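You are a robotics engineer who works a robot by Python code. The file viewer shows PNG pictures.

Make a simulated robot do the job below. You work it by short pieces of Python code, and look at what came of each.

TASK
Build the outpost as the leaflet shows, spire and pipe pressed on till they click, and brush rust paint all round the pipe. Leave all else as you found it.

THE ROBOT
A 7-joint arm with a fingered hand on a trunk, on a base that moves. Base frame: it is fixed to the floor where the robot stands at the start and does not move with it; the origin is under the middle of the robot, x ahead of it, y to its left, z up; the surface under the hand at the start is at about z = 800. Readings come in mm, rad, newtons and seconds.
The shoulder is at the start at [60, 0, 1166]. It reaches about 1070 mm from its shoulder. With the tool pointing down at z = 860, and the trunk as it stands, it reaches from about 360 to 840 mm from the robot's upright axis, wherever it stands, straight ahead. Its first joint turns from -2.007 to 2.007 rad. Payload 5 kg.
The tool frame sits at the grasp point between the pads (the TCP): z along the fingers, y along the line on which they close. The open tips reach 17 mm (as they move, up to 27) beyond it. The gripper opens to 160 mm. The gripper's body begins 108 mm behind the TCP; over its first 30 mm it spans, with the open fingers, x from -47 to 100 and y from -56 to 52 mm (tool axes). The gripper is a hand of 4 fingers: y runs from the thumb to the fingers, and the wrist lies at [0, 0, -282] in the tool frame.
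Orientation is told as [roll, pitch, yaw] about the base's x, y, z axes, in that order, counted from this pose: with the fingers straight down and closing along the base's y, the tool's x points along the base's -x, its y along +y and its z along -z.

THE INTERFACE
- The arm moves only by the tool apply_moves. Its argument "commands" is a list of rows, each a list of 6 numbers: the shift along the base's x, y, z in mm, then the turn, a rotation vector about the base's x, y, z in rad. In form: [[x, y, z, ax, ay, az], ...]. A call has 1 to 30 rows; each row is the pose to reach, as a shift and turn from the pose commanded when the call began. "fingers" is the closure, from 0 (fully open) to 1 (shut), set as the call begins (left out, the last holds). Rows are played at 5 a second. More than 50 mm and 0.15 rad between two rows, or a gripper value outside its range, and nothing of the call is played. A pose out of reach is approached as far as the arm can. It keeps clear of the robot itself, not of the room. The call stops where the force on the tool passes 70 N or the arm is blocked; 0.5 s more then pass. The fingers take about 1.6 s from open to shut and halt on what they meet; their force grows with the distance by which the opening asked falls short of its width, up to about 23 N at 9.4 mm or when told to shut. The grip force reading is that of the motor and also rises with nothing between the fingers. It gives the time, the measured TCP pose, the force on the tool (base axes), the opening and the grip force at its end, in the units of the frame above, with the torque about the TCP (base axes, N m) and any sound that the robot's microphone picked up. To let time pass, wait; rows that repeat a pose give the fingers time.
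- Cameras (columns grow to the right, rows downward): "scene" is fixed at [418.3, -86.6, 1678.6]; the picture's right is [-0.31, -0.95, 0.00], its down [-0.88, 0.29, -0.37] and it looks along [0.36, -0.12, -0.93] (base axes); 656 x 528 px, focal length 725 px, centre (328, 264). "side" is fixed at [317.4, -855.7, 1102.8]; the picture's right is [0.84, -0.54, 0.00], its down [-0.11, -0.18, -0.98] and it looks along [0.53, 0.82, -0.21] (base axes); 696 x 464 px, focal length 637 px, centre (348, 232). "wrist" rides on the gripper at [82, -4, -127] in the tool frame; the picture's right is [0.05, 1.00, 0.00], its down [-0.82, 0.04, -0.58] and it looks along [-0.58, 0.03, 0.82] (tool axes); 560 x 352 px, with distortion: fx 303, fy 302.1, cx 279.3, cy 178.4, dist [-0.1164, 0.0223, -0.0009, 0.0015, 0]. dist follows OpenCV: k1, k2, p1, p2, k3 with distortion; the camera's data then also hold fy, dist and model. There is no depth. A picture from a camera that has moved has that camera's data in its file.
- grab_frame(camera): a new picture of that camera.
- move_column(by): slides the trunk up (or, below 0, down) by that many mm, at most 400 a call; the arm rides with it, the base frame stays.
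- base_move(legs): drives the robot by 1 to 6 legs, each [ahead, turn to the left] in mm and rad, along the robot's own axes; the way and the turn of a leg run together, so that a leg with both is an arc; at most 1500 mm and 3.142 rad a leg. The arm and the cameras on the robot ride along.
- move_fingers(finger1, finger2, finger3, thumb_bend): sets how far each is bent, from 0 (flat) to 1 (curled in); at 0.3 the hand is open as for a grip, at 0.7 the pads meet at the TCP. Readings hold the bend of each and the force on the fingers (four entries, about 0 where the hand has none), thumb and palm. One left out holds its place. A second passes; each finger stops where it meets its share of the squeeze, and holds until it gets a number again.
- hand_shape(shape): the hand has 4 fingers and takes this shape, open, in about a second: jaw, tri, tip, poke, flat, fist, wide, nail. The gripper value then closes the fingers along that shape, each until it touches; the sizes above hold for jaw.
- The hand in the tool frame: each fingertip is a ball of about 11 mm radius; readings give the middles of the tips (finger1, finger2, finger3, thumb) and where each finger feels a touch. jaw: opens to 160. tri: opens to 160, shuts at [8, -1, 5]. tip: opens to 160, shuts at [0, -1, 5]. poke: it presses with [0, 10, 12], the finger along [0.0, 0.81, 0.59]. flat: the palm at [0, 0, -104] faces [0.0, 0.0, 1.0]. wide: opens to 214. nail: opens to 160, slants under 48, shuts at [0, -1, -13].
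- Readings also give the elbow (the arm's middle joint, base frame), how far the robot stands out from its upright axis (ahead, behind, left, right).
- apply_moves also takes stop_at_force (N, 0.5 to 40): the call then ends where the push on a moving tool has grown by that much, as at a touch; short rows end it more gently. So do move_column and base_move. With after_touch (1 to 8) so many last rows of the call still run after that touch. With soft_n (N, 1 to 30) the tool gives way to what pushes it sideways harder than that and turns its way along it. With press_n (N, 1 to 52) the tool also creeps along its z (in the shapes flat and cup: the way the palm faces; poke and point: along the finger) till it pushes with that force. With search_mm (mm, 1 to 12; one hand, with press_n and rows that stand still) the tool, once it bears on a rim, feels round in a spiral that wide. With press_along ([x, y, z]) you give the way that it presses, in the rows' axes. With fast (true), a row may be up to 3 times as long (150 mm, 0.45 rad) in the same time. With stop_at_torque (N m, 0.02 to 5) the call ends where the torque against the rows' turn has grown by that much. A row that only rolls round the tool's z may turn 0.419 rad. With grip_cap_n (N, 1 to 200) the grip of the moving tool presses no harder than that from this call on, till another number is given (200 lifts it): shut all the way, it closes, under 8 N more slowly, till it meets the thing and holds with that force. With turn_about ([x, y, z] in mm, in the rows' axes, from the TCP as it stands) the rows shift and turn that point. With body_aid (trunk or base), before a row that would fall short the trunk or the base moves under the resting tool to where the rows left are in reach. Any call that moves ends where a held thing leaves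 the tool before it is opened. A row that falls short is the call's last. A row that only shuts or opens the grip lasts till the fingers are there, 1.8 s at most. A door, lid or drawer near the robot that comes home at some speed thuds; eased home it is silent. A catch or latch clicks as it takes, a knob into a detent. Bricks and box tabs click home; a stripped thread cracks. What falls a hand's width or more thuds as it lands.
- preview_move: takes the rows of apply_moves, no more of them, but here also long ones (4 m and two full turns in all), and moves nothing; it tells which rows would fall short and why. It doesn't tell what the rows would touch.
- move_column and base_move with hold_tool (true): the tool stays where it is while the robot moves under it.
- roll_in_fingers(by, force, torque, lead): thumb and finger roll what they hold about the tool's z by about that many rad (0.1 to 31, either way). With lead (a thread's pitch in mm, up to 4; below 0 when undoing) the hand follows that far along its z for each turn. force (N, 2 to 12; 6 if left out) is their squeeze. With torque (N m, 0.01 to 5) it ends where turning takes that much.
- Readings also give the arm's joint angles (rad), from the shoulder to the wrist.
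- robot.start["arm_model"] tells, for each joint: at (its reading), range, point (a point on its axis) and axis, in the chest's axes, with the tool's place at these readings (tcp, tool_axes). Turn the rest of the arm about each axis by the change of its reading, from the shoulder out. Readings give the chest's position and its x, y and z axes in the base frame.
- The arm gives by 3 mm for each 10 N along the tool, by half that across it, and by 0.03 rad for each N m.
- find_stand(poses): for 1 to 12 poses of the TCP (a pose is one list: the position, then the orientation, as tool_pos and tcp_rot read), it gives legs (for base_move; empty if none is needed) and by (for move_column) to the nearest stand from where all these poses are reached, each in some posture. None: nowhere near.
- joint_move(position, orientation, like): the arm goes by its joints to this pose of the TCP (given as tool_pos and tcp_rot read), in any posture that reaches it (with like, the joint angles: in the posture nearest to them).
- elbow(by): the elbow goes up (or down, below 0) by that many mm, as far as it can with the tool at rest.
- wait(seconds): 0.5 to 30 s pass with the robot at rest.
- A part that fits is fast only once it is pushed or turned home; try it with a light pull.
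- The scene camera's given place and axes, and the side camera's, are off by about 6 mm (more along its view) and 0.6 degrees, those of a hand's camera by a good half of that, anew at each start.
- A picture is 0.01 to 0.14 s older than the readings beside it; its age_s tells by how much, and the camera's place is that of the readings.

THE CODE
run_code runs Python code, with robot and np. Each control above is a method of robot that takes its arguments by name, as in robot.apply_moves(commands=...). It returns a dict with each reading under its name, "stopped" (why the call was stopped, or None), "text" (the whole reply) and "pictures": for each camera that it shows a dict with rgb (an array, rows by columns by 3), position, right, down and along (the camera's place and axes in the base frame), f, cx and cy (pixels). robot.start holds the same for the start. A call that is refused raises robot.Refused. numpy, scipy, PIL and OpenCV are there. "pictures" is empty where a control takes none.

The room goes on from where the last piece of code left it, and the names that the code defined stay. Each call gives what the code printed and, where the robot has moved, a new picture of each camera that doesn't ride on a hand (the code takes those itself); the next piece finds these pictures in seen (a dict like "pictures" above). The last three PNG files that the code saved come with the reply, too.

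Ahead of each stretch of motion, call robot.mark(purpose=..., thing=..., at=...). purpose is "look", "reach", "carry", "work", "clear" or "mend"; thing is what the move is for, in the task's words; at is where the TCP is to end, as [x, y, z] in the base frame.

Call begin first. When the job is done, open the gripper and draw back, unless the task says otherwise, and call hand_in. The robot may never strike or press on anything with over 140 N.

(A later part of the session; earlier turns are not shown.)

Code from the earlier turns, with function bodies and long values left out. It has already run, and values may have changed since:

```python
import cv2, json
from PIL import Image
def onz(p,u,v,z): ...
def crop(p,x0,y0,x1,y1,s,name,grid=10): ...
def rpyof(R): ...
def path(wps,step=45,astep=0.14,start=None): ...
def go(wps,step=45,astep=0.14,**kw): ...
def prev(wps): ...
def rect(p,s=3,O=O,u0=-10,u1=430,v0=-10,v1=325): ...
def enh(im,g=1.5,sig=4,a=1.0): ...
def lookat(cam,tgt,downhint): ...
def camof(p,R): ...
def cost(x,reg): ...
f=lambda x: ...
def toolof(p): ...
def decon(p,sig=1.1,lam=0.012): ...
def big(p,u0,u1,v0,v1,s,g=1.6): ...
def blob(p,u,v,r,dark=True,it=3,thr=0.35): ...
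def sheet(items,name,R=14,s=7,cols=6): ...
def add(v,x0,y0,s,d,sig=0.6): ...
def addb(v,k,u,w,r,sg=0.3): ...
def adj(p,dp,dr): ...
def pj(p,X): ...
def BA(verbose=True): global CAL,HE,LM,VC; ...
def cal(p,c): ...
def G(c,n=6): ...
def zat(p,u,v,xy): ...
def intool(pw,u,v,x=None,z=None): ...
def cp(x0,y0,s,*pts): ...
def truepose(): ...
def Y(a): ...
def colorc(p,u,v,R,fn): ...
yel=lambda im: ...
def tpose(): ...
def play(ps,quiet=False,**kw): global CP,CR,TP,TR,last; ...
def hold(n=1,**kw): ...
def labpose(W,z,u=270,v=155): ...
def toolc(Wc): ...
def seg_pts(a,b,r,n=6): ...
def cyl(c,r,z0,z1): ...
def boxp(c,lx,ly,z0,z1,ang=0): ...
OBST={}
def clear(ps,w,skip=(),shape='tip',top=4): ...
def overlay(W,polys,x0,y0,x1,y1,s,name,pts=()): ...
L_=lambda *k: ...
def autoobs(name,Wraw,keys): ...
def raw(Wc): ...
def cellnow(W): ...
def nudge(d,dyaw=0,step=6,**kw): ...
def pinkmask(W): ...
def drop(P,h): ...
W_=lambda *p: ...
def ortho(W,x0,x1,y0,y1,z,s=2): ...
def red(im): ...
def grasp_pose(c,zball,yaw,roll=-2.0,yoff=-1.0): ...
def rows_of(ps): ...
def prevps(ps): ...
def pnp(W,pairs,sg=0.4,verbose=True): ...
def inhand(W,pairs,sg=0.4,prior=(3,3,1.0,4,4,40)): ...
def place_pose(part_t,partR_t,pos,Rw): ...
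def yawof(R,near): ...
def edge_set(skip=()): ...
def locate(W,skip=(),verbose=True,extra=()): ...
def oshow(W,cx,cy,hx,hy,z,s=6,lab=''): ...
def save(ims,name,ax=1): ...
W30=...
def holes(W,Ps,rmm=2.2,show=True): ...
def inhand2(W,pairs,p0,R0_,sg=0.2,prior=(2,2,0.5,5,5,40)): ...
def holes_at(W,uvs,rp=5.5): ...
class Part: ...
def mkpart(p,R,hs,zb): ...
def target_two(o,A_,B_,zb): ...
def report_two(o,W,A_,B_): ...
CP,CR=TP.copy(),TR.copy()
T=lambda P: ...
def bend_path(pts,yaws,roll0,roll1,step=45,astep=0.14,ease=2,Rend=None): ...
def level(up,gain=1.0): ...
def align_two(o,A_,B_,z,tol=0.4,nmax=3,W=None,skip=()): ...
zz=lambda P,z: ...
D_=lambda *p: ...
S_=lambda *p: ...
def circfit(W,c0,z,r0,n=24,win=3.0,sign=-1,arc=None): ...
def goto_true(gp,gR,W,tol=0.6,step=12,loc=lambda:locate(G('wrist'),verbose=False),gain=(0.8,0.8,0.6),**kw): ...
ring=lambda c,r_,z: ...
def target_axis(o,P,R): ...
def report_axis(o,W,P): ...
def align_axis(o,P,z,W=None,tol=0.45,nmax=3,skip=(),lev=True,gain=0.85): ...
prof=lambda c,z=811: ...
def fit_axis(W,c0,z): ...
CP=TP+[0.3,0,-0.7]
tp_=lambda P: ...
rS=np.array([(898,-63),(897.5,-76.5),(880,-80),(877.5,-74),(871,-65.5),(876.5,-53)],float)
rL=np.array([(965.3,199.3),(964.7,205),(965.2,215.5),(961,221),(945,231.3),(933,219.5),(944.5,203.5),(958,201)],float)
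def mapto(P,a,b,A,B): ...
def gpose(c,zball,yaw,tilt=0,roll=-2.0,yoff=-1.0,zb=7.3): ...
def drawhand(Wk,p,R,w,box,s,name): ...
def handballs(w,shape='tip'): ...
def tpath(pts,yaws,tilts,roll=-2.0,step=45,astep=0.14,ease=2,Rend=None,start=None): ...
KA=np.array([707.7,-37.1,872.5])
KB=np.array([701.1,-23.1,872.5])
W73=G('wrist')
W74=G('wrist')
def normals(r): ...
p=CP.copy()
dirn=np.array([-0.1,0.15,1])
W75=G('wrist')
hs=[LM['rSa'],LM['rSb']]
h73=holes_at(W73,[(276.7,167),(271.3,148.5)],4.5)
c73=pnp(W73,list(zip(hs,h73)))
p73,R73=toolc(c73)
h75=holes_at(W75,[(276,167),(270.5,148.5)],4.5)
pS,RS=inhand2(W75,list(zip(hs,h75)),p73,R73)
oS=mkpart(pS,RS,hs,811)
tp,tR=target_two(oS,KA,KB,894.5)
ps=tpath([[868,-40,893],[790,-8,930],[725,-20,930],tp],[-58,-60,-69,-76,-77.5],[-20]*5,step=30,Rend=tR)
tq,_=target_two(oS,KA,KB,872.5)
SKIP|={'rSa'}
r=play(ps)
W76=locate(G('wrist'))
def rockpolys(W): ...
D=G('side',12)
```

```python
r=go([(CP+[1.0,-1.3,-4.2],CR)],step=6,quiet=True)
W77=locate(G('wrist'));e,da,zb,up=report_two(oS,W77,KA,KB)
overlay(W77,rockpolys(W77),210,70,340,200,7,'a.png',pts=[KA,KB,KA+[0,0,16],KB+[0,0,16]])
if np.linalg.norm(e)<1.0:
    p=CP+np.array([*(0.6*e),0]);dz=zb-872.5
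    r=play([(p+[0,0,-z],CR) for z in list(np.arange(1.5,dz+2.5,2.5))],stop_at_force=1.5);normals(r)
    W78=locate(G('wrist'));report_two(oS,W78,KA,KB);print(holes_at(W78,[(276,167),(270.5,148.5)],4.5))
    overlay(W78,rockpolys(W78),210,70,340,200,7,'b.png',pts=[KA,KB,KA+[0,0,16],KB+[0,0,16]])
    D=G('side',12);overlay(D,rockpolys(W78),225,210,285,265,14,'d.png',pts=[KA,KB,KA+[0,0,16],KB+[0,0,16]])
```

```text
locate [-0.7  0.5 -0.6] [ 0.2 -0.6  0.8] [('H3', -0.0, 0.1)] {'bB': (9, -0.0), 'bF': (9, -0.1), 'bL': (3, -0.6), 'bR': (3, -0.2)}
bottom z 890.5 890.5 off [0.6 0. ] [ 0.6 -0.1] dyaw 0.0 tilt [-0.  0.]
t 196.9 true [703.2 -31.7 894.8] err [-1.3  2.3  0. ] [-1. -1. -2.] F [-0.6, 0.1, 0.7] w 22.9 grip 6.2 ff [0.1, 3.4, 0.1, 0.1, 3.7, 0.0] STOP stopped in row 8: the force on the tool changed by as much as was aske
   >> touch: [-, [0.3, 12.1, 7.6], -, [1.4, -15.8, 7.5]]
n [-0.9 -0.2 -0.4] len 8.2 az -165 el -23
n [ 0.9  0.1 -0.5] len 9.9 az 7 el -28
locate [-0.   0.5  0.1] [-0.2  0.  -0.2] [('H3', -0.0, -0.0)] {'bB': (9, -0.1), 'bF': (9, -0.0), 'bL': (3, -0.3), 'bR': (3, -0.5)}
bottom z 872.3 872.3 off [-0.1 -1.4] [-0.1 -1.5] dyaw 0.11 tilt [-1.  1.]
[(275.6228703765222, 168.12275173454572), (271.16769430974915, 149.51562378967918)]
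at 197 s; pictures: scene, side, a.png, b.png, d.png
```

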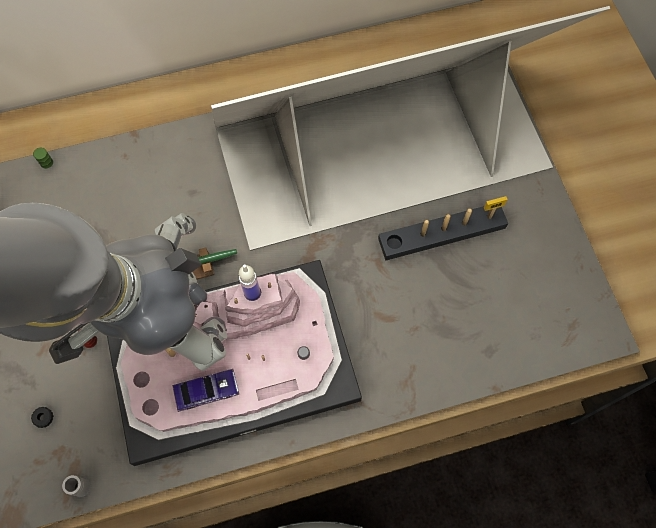

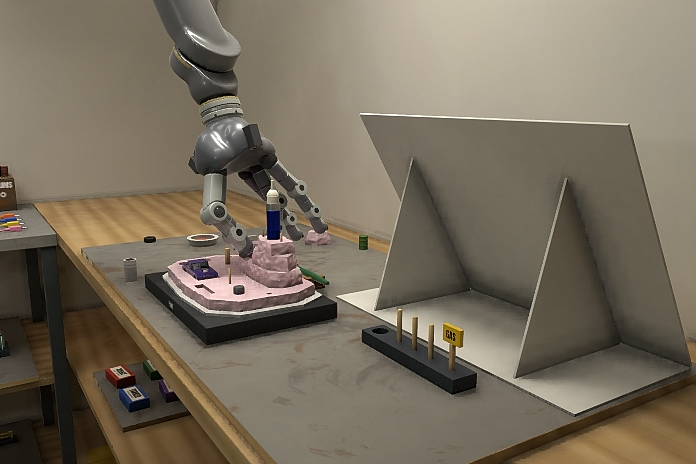

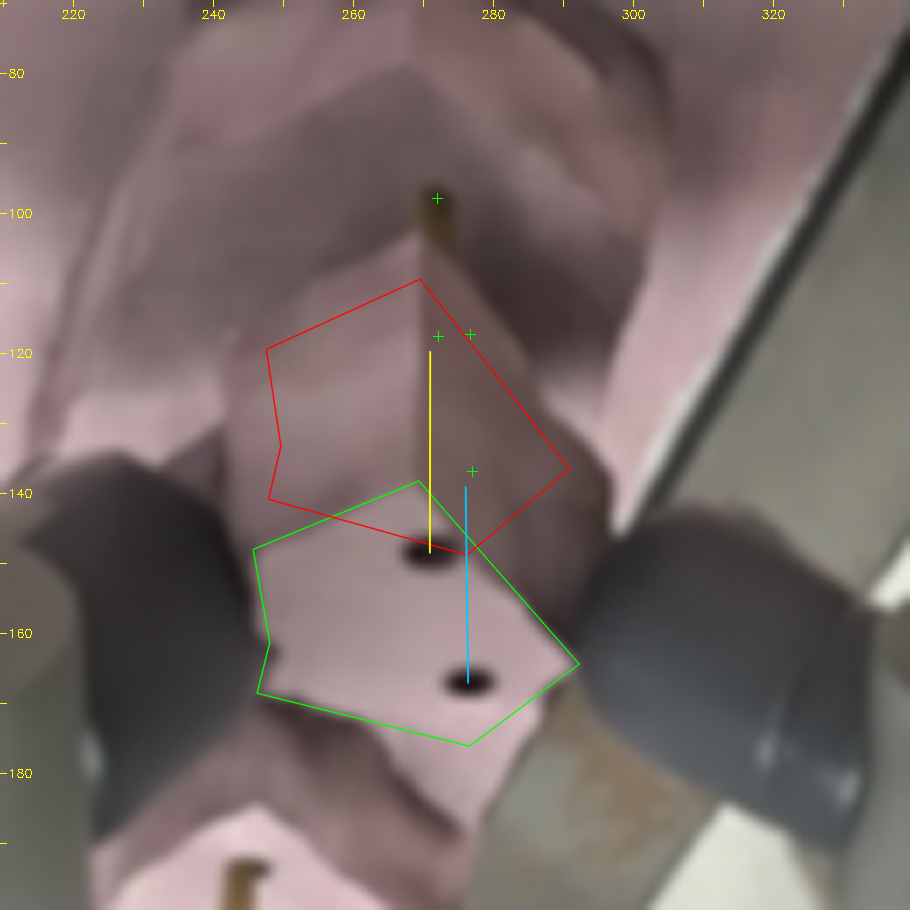

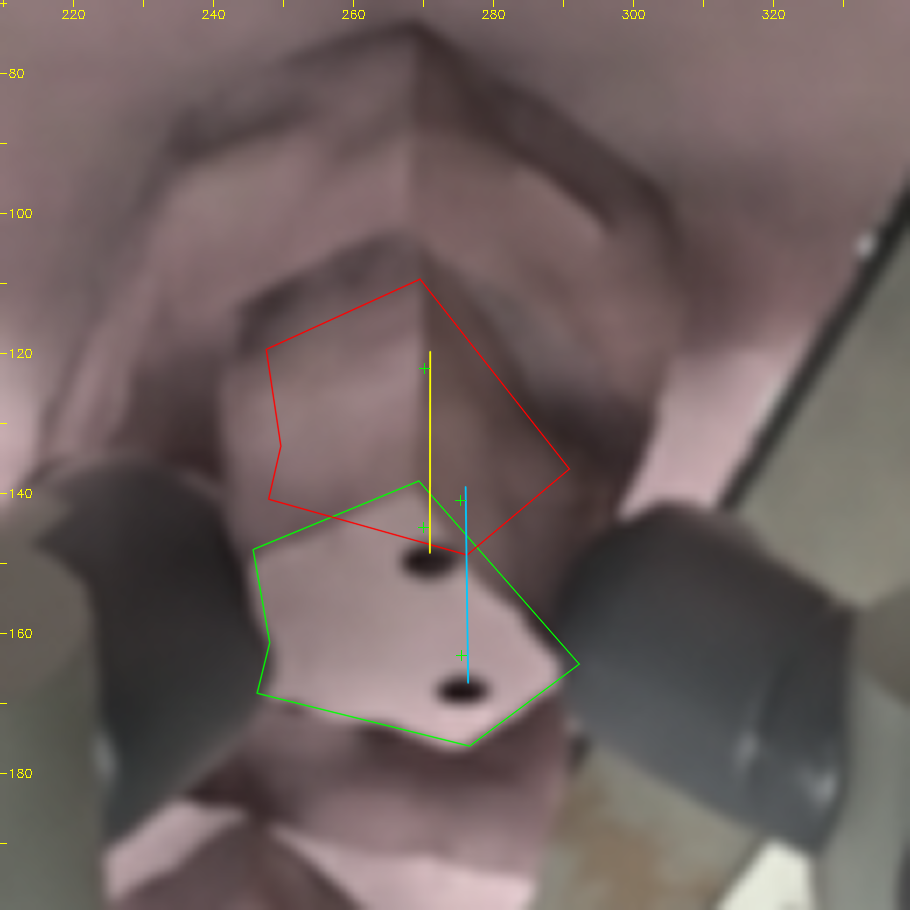

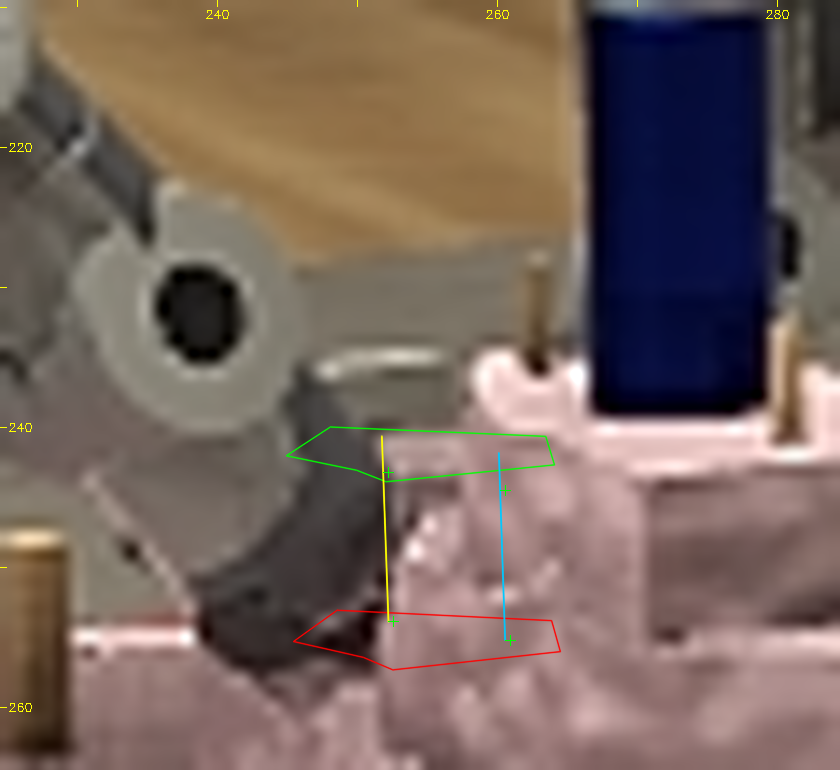

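```python
print(last['fingertips'],last['bend'])
robot.mark(purpose='clear',thing='small rock',at=[703,-22,935])
r=hold(1,fingers=0.75)
W79=locate(G('wrist'));crop(W79,210,70,340,200,6,'w.png')
h=holes_at(W79,[(276,167),(270.5,148.5)],4.5);print([onz(W79,u,v,892.4) for u,v in h],KA,KB)
im1=crop(W30,0,0,70,80,9,'a.png')
ims=[im1,oshow(W30,955,205,35,35,837.4,8,'30'),oshow(W30,955,205,35,35,811,8,'30')]
save(ims,'a.png')
```

```text
[[30.2, 99.0, 2.5], [-0.4, 19.7, 4.7], [-28.9, 97.7, 2.9], [0.5, -24.3, 2.6]] [0.24, 0.66, 0.25, 0.64]
t 198.4 true [703.2 -31.9 894.6] err [-1.3  2.1 -0.2] [-1. -1. -2.] F [0.0, 0.5, 0.0] w 39.6 grip 0.1 ff [0.1, 0.0, 0.1, 0.1, 0.0, 0.0] 
   >> mean force: [-0.1, 0.03, 0.58]
locate [0.  0.4 0. ] [-0.1 -0.  -0.1] [('H3', -0.0, -0.0)] {'bB': (9, -0.1), 'bF': (9, -0.1), 'bL': (3, -0.4), 'bR': (3, -0.4)}
[array([707.7, -36.6, 892.4]), array([701.4, -22.2, 892.4])] [707.7 -37.1 872.5] [701.1 -23.1 872.5]
at 198 s; pictures: scene, side, w.png, a.png
```

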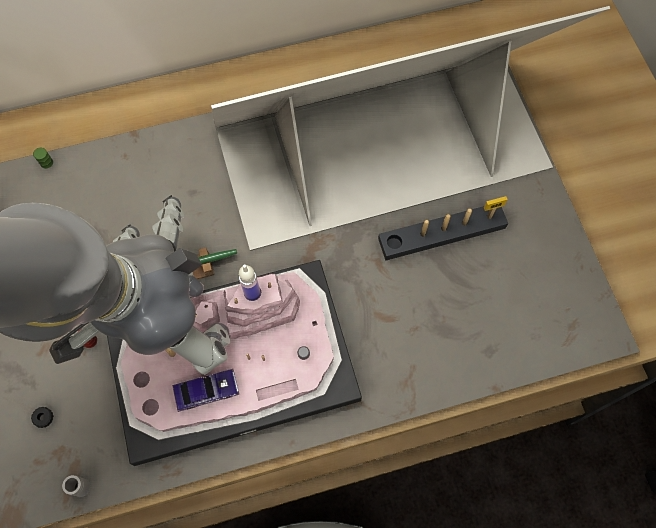

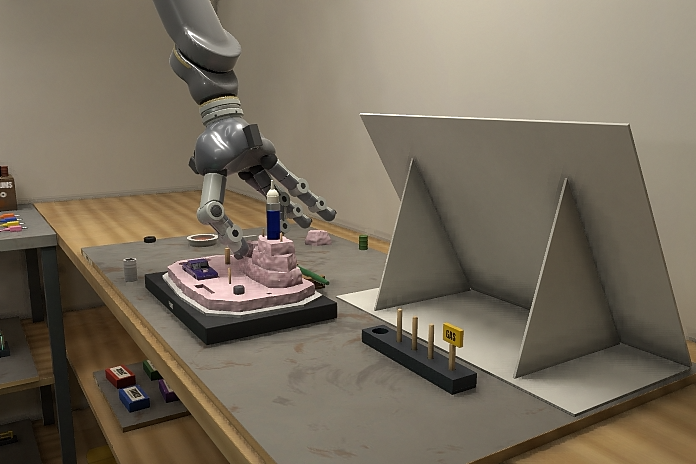

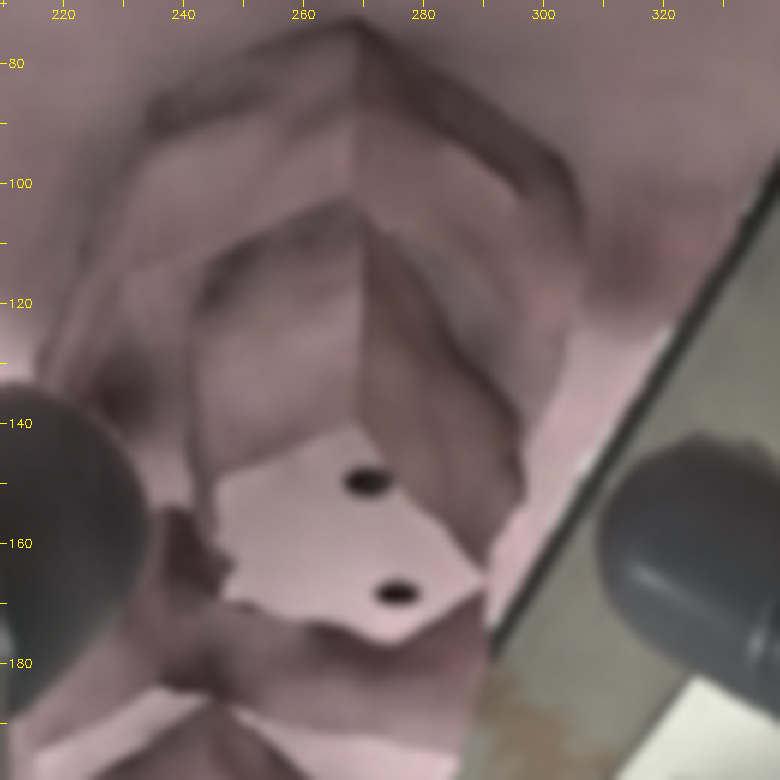

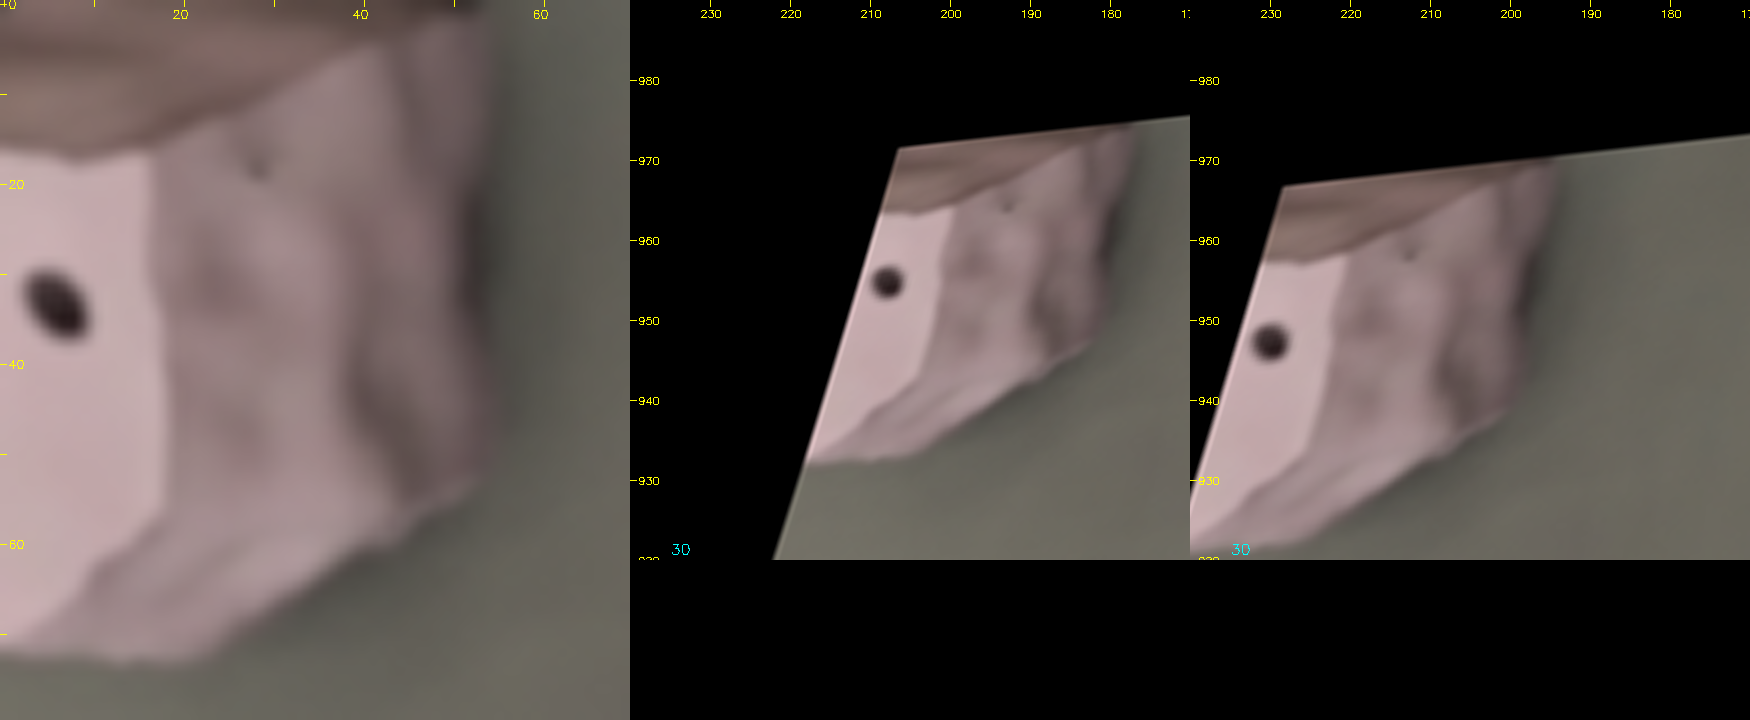

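```python
Q_,_=mapto(rS,LM['rSa'],LM['rSb'],KA,KB);cS=Q_.mean(0)
def prism(Q,z0,z1,grow):
    c=Q.mean(0);P=[]
    for z in np.linspace(z1,z0,6):
        g=grow*min(1,(z1-z)/(0.5*(z1-z0)));Qg=c+(Q-c)*(1+g/np.linalg.norm(Q-c,axis=1))[:,None]
        for i in range(len(Q)):
            for t in np.linspace(0,1,6)[:-1]: P.append([*(Qg[i]*(1-t)+Qg[(i+1)%len(Q)]*t),z])
    for s in (0,0.33,0.66):
        for q in Q:P.append([*(c+(q-c)*s),z1])
    return np.array(P)
OBST['rockS']=prism(Q_,872.5,892.5,4);OBST.pop('kA');OBST.pop('kB')
gp,gR=gpose((954.7,214.7),828,-142,-4,roll=-4);hp=gp-gR[:,2]*35
p1=CP-CR[:,2]*32
ps=tpath([p1,[790,70,945],[920,190,905],hp],[-77,-77,-100,-137,-142],[-20,-20,-12,-5,-4],Rend=gR)
print(len(ps));clear(ps[2:],55,top=5);prevps(ps+[(gp,gR)]);clear([(gp,gR)],60,skip=('rockL',),top=3)
oL0=mkpart(gp,gR,[LM['rLa'],LM['rLb']],811)
tq,tR=target_two(oL0,LM['PLb'],LM['PRb'],852.7);print(tq,yawof(tR,-20));clear([(tq,tR)],42,skip=('rockL',),top=8);clear([(tq,tR)],54,skip=('rockL',),top=8)
print(OBST['car'].min(0),OBST['car'].max(0))
for a in ([0,33,6],[0,-35,4]):print(tq+tR@np.array(a))
```

```text
13
clearance [('rockL', 21.0), ('green', 25.1), ('rockS', 35.1), ('wall', 40.4), ('peg', 45.3)]
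every row is in reach
clearance [('green', -6.2), ('wall', 40.7), ('barrier', 75.2)]
[639.9 -69.  877. ] -21.35432066107232
clearance [('car', -3.6), ('rockS', 4.6), ('slab1', 5.4), ('foam', 5.5), ('pkR', 8.1), ('stub', 8.4), ('peg', 11.5), ('pkL', 14.6)]
clearance [('car', -3.6), ('stub', 4.1), ('rockS', 4.6), ('foam', 5.0), ('slab1', 5.4), ('peg', 11.5), ('pkR', 14.1), ('tower', 16.8)]
[609.6 -43.9 858. ] [641.6  26.9 868. ]
[652.4 -38.1 873.4]
[ 627.6 -101.3  870.6]
at 198 s; pictures: scene, side
```

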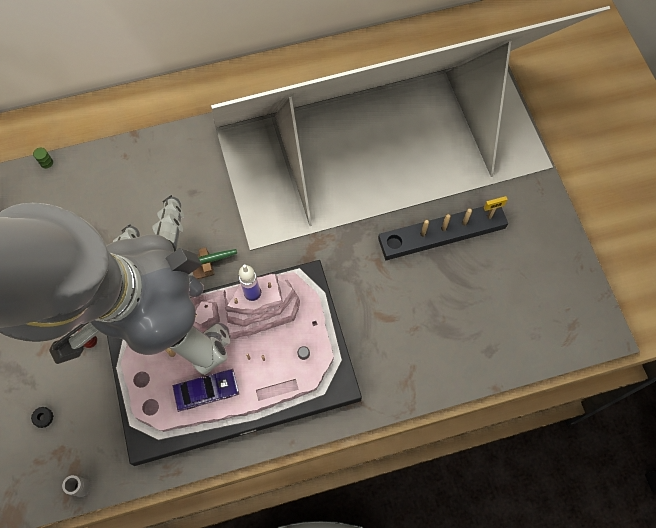

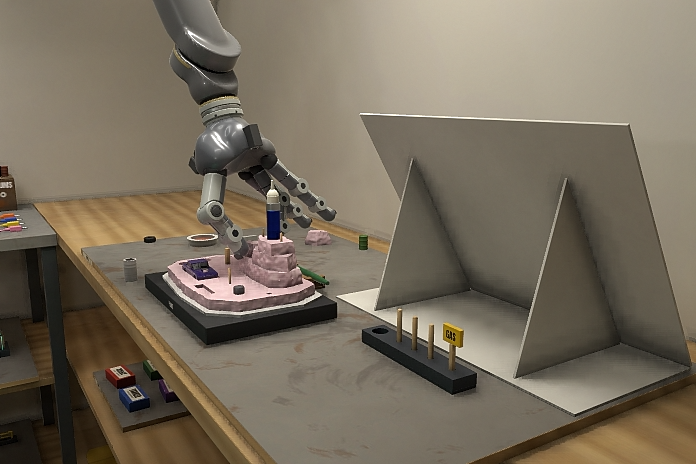

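```python
from scipy.spatial import cKDTree
for a in ([-30,125,-14],[-30,112,-5],[-30,104,0],[-30,98,3]):
    P=gp+gR@(np.array(a)+[0,0,1.5]);print(a,P.round(1),'green',(cKDTree(cyl((1001.4,125.2),8.5,811,836)).query(P)[0]-11).round(1))
print(tq+tR@np.array([30,99,4]))
for z in (858,861,864): pass
polys=[np.array([[610,-43,z],[639.6,-43.9,z],[641.6,26,z],[611.6,26.9,z]]) for z in (852.7,860)]
overlay(W79,polys,90,0,200,120,8,'a.png')
D=G('side',12);overlay(D,polys,175,250,225,285,18,'d.png')
```

```text
Traceback (most recent call last):
  File "code114", line 3, in <module>
    P=gp+gR@(np.array(a)+[0,0,1.5]);print(a,P.round(1),'green',(cKDTree(cyl((1001.4,125.2),8.5,811,836)).query(P)[0]-11).round(1))
                                                               ^^^^^^^^^^^^^^^^^^^^^^^^^^^^^^^^^^^^^^^^^^^^^^^^^^^^^^^^^^^^^^^
AttributeError: 'float' object has no attribute 'round'
at 198 s; pictures: none, as the robot has not moved
```

```python
for a in ([-30,125,-14],[-30,112,-5],[-30,104,0],[-30,98,3]):
    P=gp+gR@(np.array(a)+[0,0,1.5]);print(a,P.round(1),'green',round(cKDTree(cyl((1001.4,125.2),8.5,811,836)).query(P)[0]-11,1))
print(tq+tR@np.array([30,99,4]))
polys=[np.array([[610,-43,z],[639.6,-43.9,z],[641.6,26,z],[611.6,26.9,z]]) for z in (852.7,860)]
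overlay(W79,polys,90,0,200,120,8,'a.png')
D=G('side',12);overlay(D,polys,175,250,225,285,18,'d.png')
```

```text
[-30, 125, -14] [1009.2   99.5  858.6] green 18.4
[-30, 112, -5] [1001.1  108.8  848.7] green 3.9
[-30, 104, 0] [996.1 114.6 843.2] green -2.5
[-30, 98, 3] [992.3 119.  839.8] green -6.2
[648.4  34.2 877.9]
at 198 s; pictures: a.png, d.png
```

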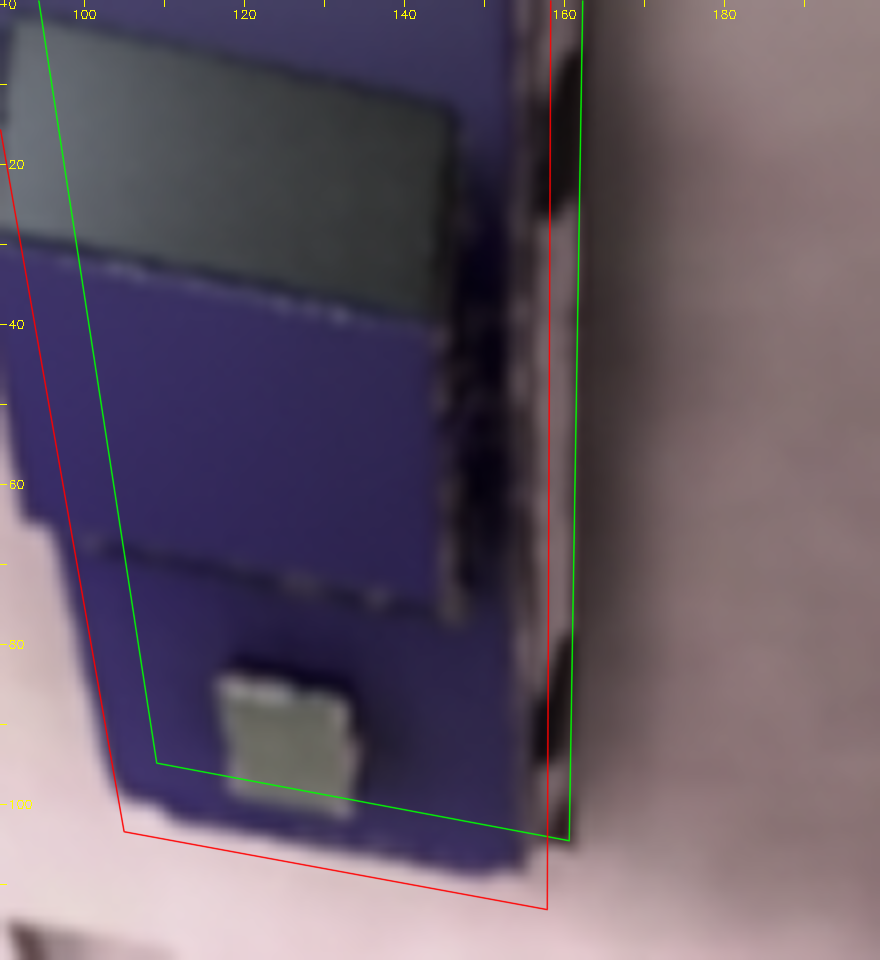

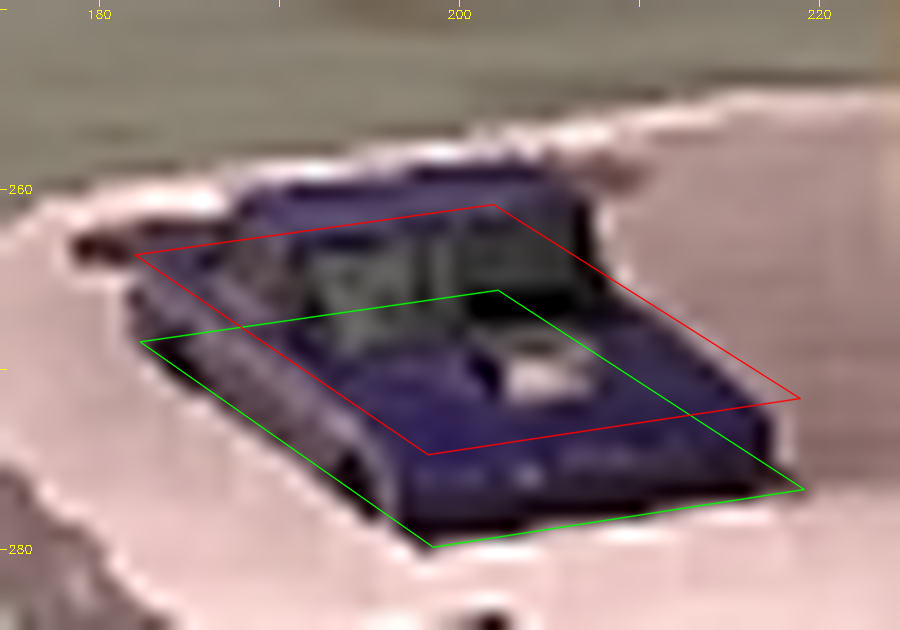

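```python
OBST['car']=np.vstack([boxp((625.3,-8.5),28,70,853,859.5,-1.65),boxp((625.3,-3),24,30,860,868,-1.65)])
gp,gR=gpose((954.7,214.7),828,-143,-6,roll=-4.5);hp=gp-gR[:,2]*35
p1=CP-CR[:,2]*32
ps=path([(CP-CR[:,2]*12,CR),(p1,CR)],step=20)
ps2=tpath([[790,70,945],[920,190,905],hp],[-77,-100,-137,-143],[-20,-12,-6,-6],Rend=gR,start=(p1,CR),ease=1)
clear(ps2,60,top=5);ok=prevps(ps+ps2+[(gp,gR)])
if ok:
    play(ps,quiet=True)
    robot.mark(purpose='reach',thing='large rock',at=[float(a) for a in gp])
    r=play(ps2,fingers=0.61)
    W80=G('wrist');Image.fromarray(cv2.resize(W80['rgb'],None,fx=2,fy=2,interpolation=cv2.INTER_CUBIC)).save('w.png')
    hl=[LM['rLa'],LM['rLb']];h=holes(W80,hl);print(h,pj(W80,hl),[onz(W80,u,v,837.4) for u,v in h])
    save([oshow(W80,955,214,35,35,837.4,8,'top'),oshow(W80,955,214,35,35,824.5,8,'824')],'a.png')
```

```text
clearance [('rockL', 22.7), ('rockS', 24.6), ('green', 26.8), ('slab3', 33.3), ('slab1', 39.6)]
every row is in reach
t 201.9 true [954.9 220.1 872.2] err [-1.9  0.9  2.2] [-4. -1. -0.] F [-0.2, 0.1, 0.0] w 62.2 grip 0.1 ff [0.1, 0.0, 0.0, 0.0, 0.0, 0.0] 
[(285.72456502506634, 137.5262459451489), (257.8763211186827, 137.54351007376096)] [[283.6 138. ]
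 [256.  137.9]] [array([956.9, 206.9, 837.4]), array([946.3, 220.4, 837.4])]
at 202 s; pictures: scene, side, w.png, a.png
```

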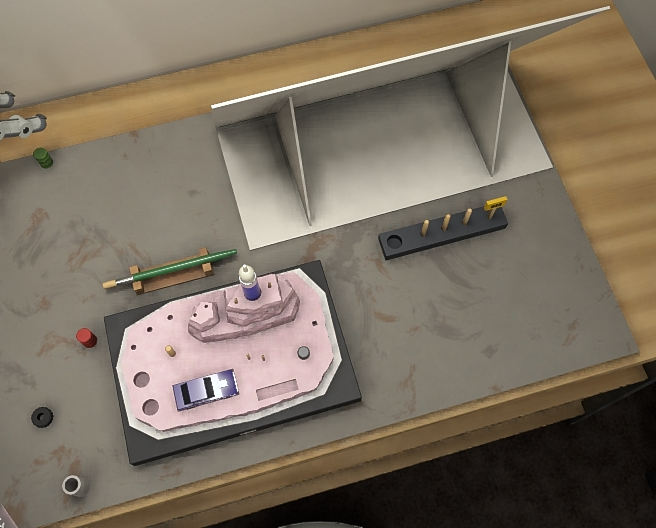

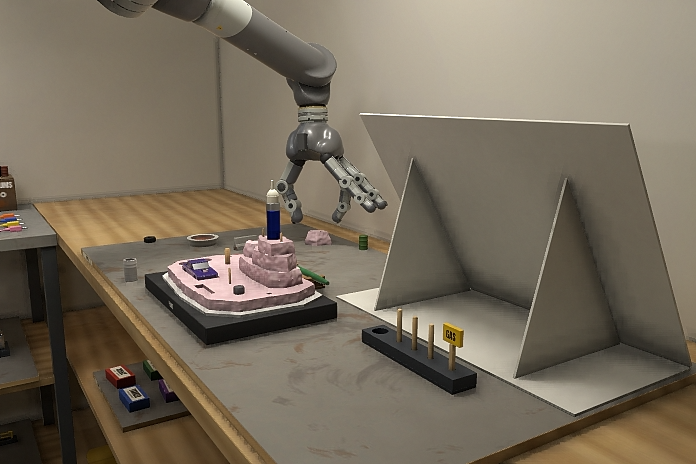

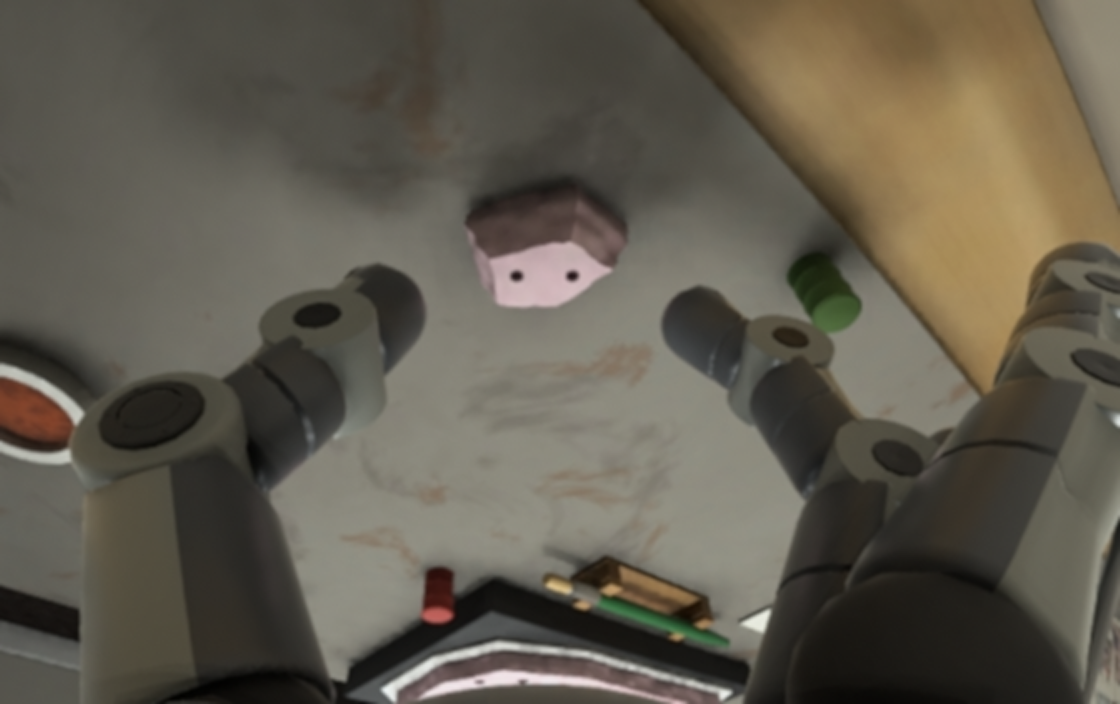

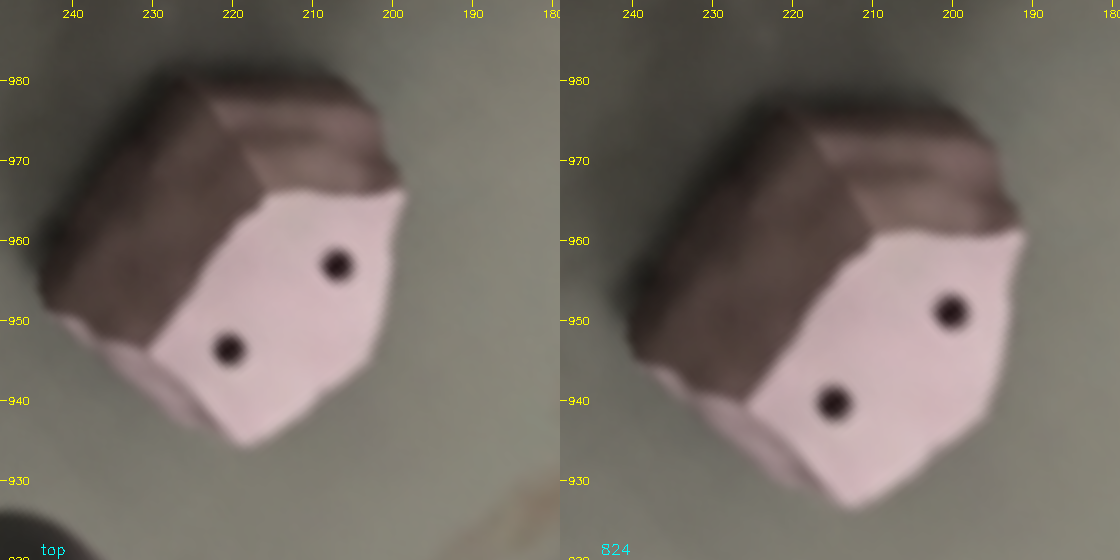

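```python
gp,gR=gpose((955.4,213.4),827.5,-143,-6,roll=-4.5)
err=toolc(W80)[0]-CP;print(err)
t=gp-err*[0.9,0.8,0.5]
r=go([(t-gR[:,2]*7,gR)],step=15,quiet=True)
r=go([(t,gR)],step=3.5,stop_at_force=1.5)
W81=G('wrist');h81=holes(W81,[x+[1,-.75,0] for x in hl]);c81=pnp(W81,list(zip(hl,h81)));p81,R81=toolc(c81)
print([(p81+R81@np.array(a)).round(1) for a in r['fingertips']])
ridge=np.array([968.4,196.1,824.5]);print('ridge in tool',R81.T@(ridge-p81),'F3',R81.T@(np.array([940.7,232.7,824.5])-p81))
overlay(c81,[np.c_[rL,np.full(len(rL),837.4)]],180,90,380,210,6,'a.png',pts=[ridge])
Image.fromarray(cv2.resize(W81['rgb'],None,fx=2,fy=2,interpolation=cv2.INTER_CUBIC)).save('w.png')
```

```text
[-1.9  0.9  2.2]
t 204.1 true [956.7 215.4 835.8] err [-1.4  2.3 -0.2] [ 0. -1.  0.] F [0.2, -0.1, 0.1] w 62.1 grip 0.1 ff [0.0, 0.1, 0.0, 0.0, 0.6, 0.0] STOP stopped in row 2: the force on the tool changed by as much as was aske
   >> touch: [-, -, -, [7.9, -50.2, 19.0]]
pnp [ 0.6 -0.2 -0.3] [[-0.0, -0.0], [0.1, -0.1]]
[array([1057.3,  136.8,  856.8]), array([981.9, 180.2, 831.5]), array([1007.9,  102. ,  860. ]), array([930.5, 249.7, 827.5])]
ridge in tool [-1.4 21.  12.9] F3 [ -1.5 -24.8   9.3]
at 204 s; pictures: scene, side, a.png, w.png
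```

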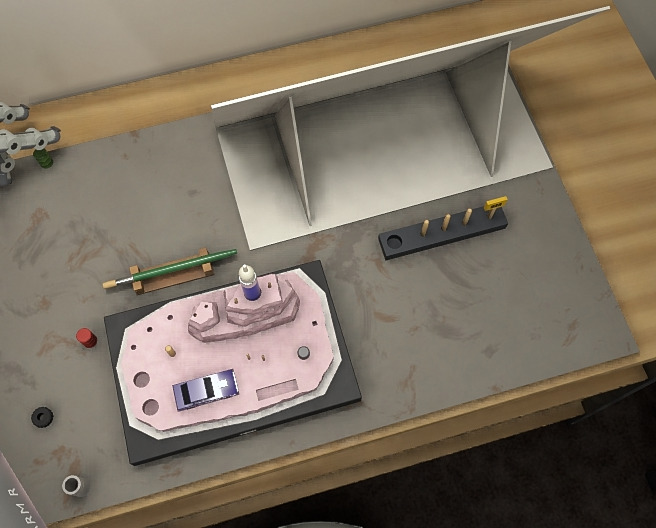

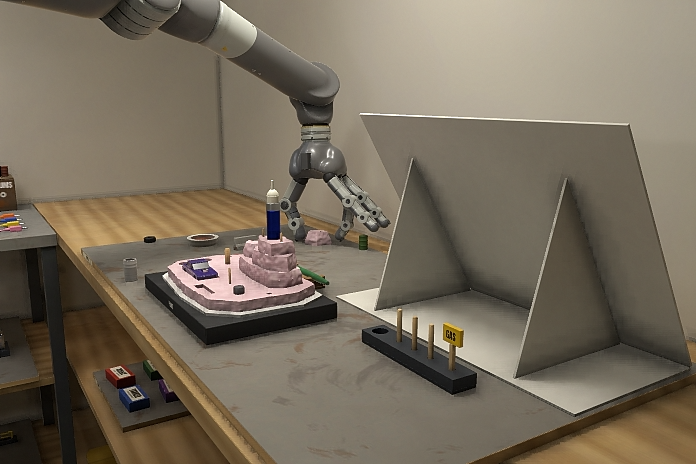

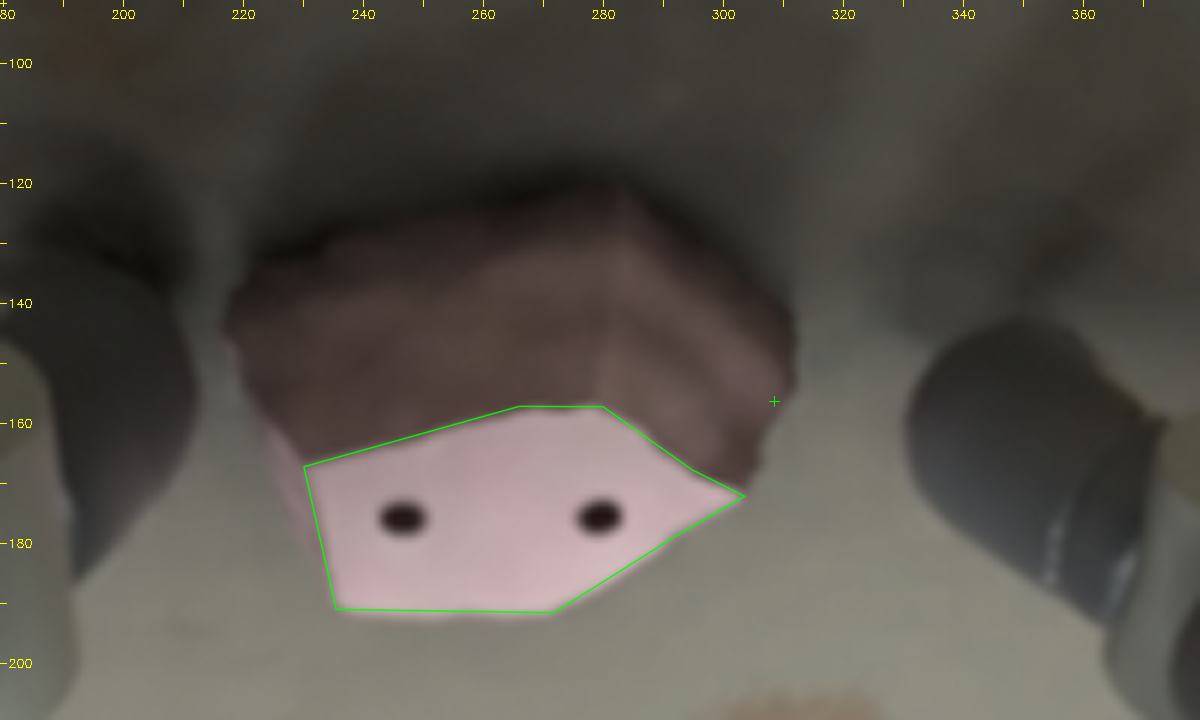

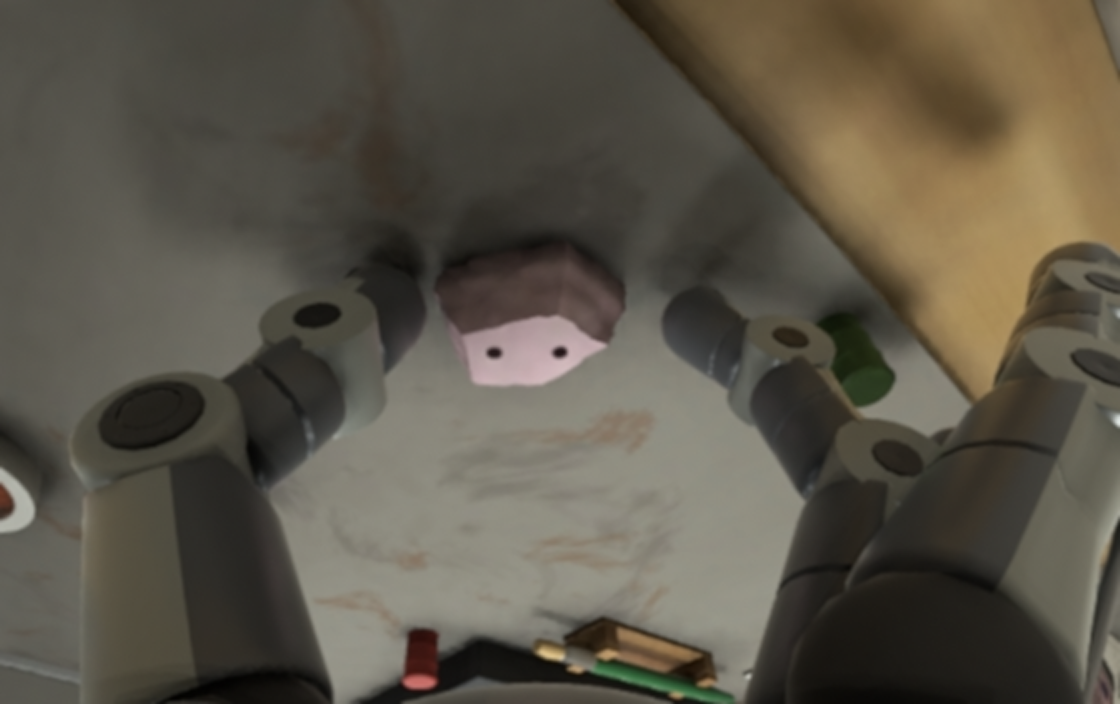

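```python
p=CP+[-1.4,-1.2,0.3]
r=play([(p,CR)],fingers=1.0,grip_cap_n=5.5);normals(r);print(r['fingertips'])
if 35<r['width']<52:
    robot.mark(purpose='carry',thing='large rock',at=[640,-69,877])
    r=play([(p+[0,0,z],CR) for z in (2.5,7,13,20)]);normals(r);print(r['fingertips'])
W82=G('wrist')
save([crop(W81,190,100,350,210,5,'a.png'),crop(W82,190,100,350,210,5,'a.png')],'a.png')
```

```text
t 204.7 true [955.4 214.7 835.4] err [-1.2  2.8 -1. ] [ 0. -1.  0.] F [-0.2, 0.6, 0.1] w 51.7 grip 0.1 ff [0.0, 0.0, 0.0, 0.1, 0.0, 0.1] 
[[30.3, 124.4, -14.8], [-0.1, 37.2, 6.5], [-29.6, 120.9, -12.5], [-0.2, -39.5, 4.7]]
t 206.2 true [955.4 213.4 854.7] err [-1.3  1.5 -1.7] [ 0. -2.  1.] F [-0.6, 0.6, 0.5] w 21.2 grip 0.1 ff [0.0, 0.0, 0.0, 0.0, 0.0, 0.1] 
[[30.3, 124.4, -14.8], [0.2, 20.0, 7.2], [-29.8, 124.5, -15.8], [0.6, -25.6, 4.4]]
at 207 s; pictures: scene, side, a.png
```

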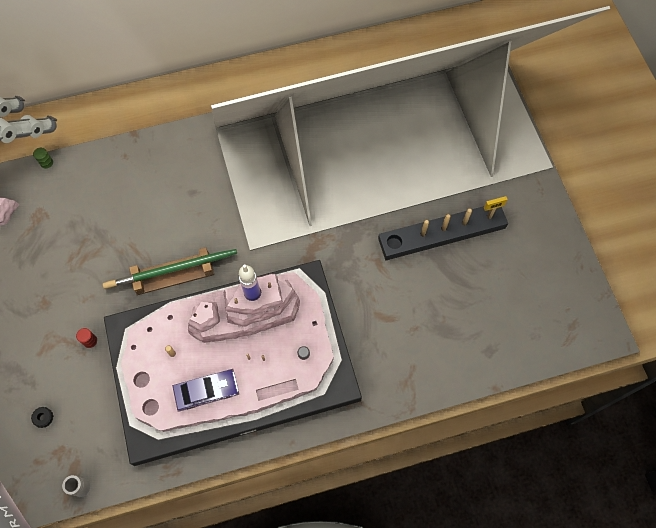

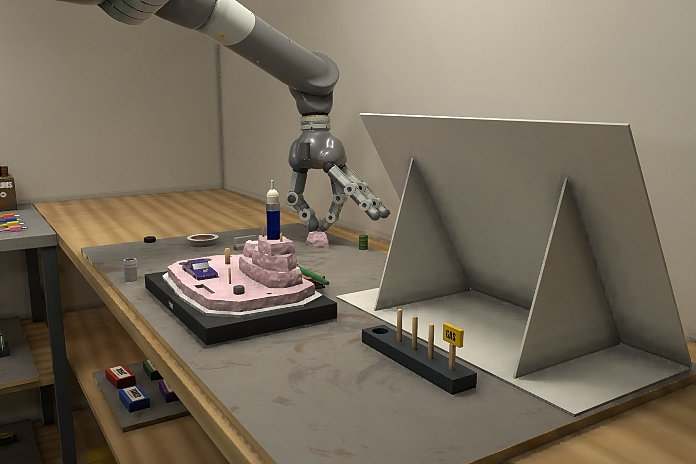

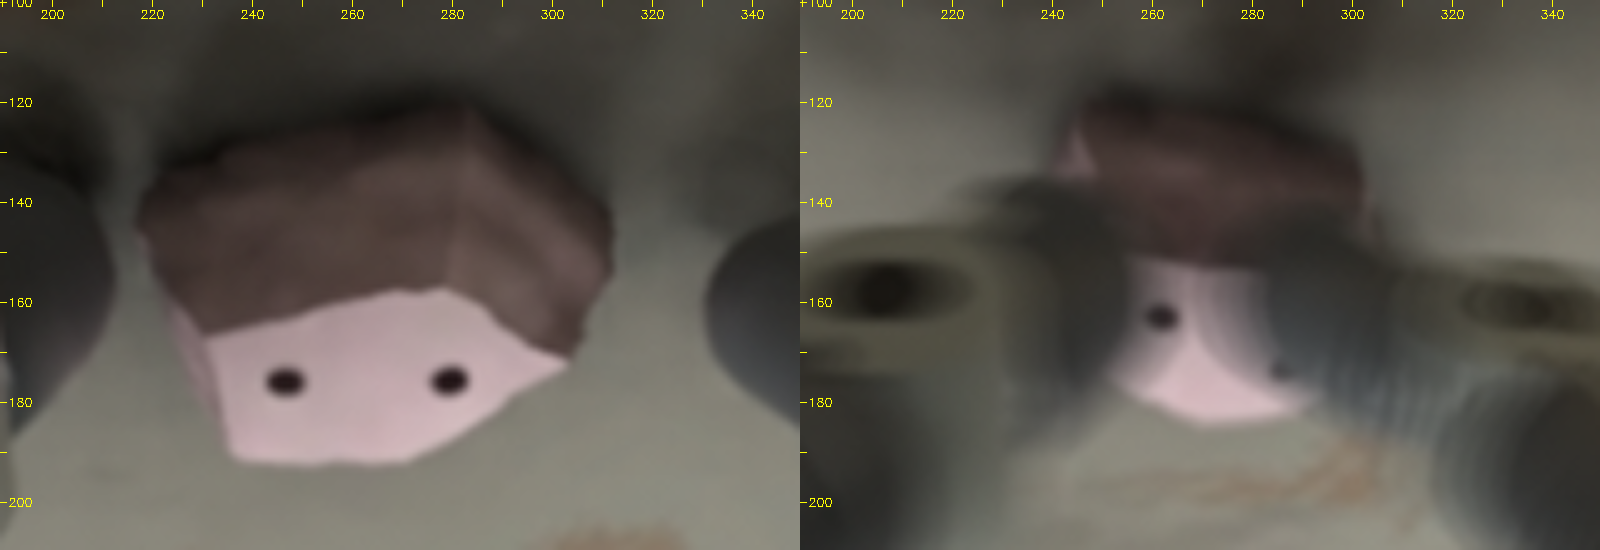

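```python
W83=G('wrist');Image.fromarray(cv2.resize(W83['rgb'],None,fx=2,fy=2,interpolation=cv2.INTER_CUBIC)).save('w.png')
save([oshow(W83,950,208,40,40,837.4,8,'top'),oshow(W83,950,208,40,40,812,8,'812')],'a.png')
D=G('side',12);crop(D,295,205,345,255,14,'d.png')
```

```text
at 207 s; pictures: w.png, a.png, d.png
```

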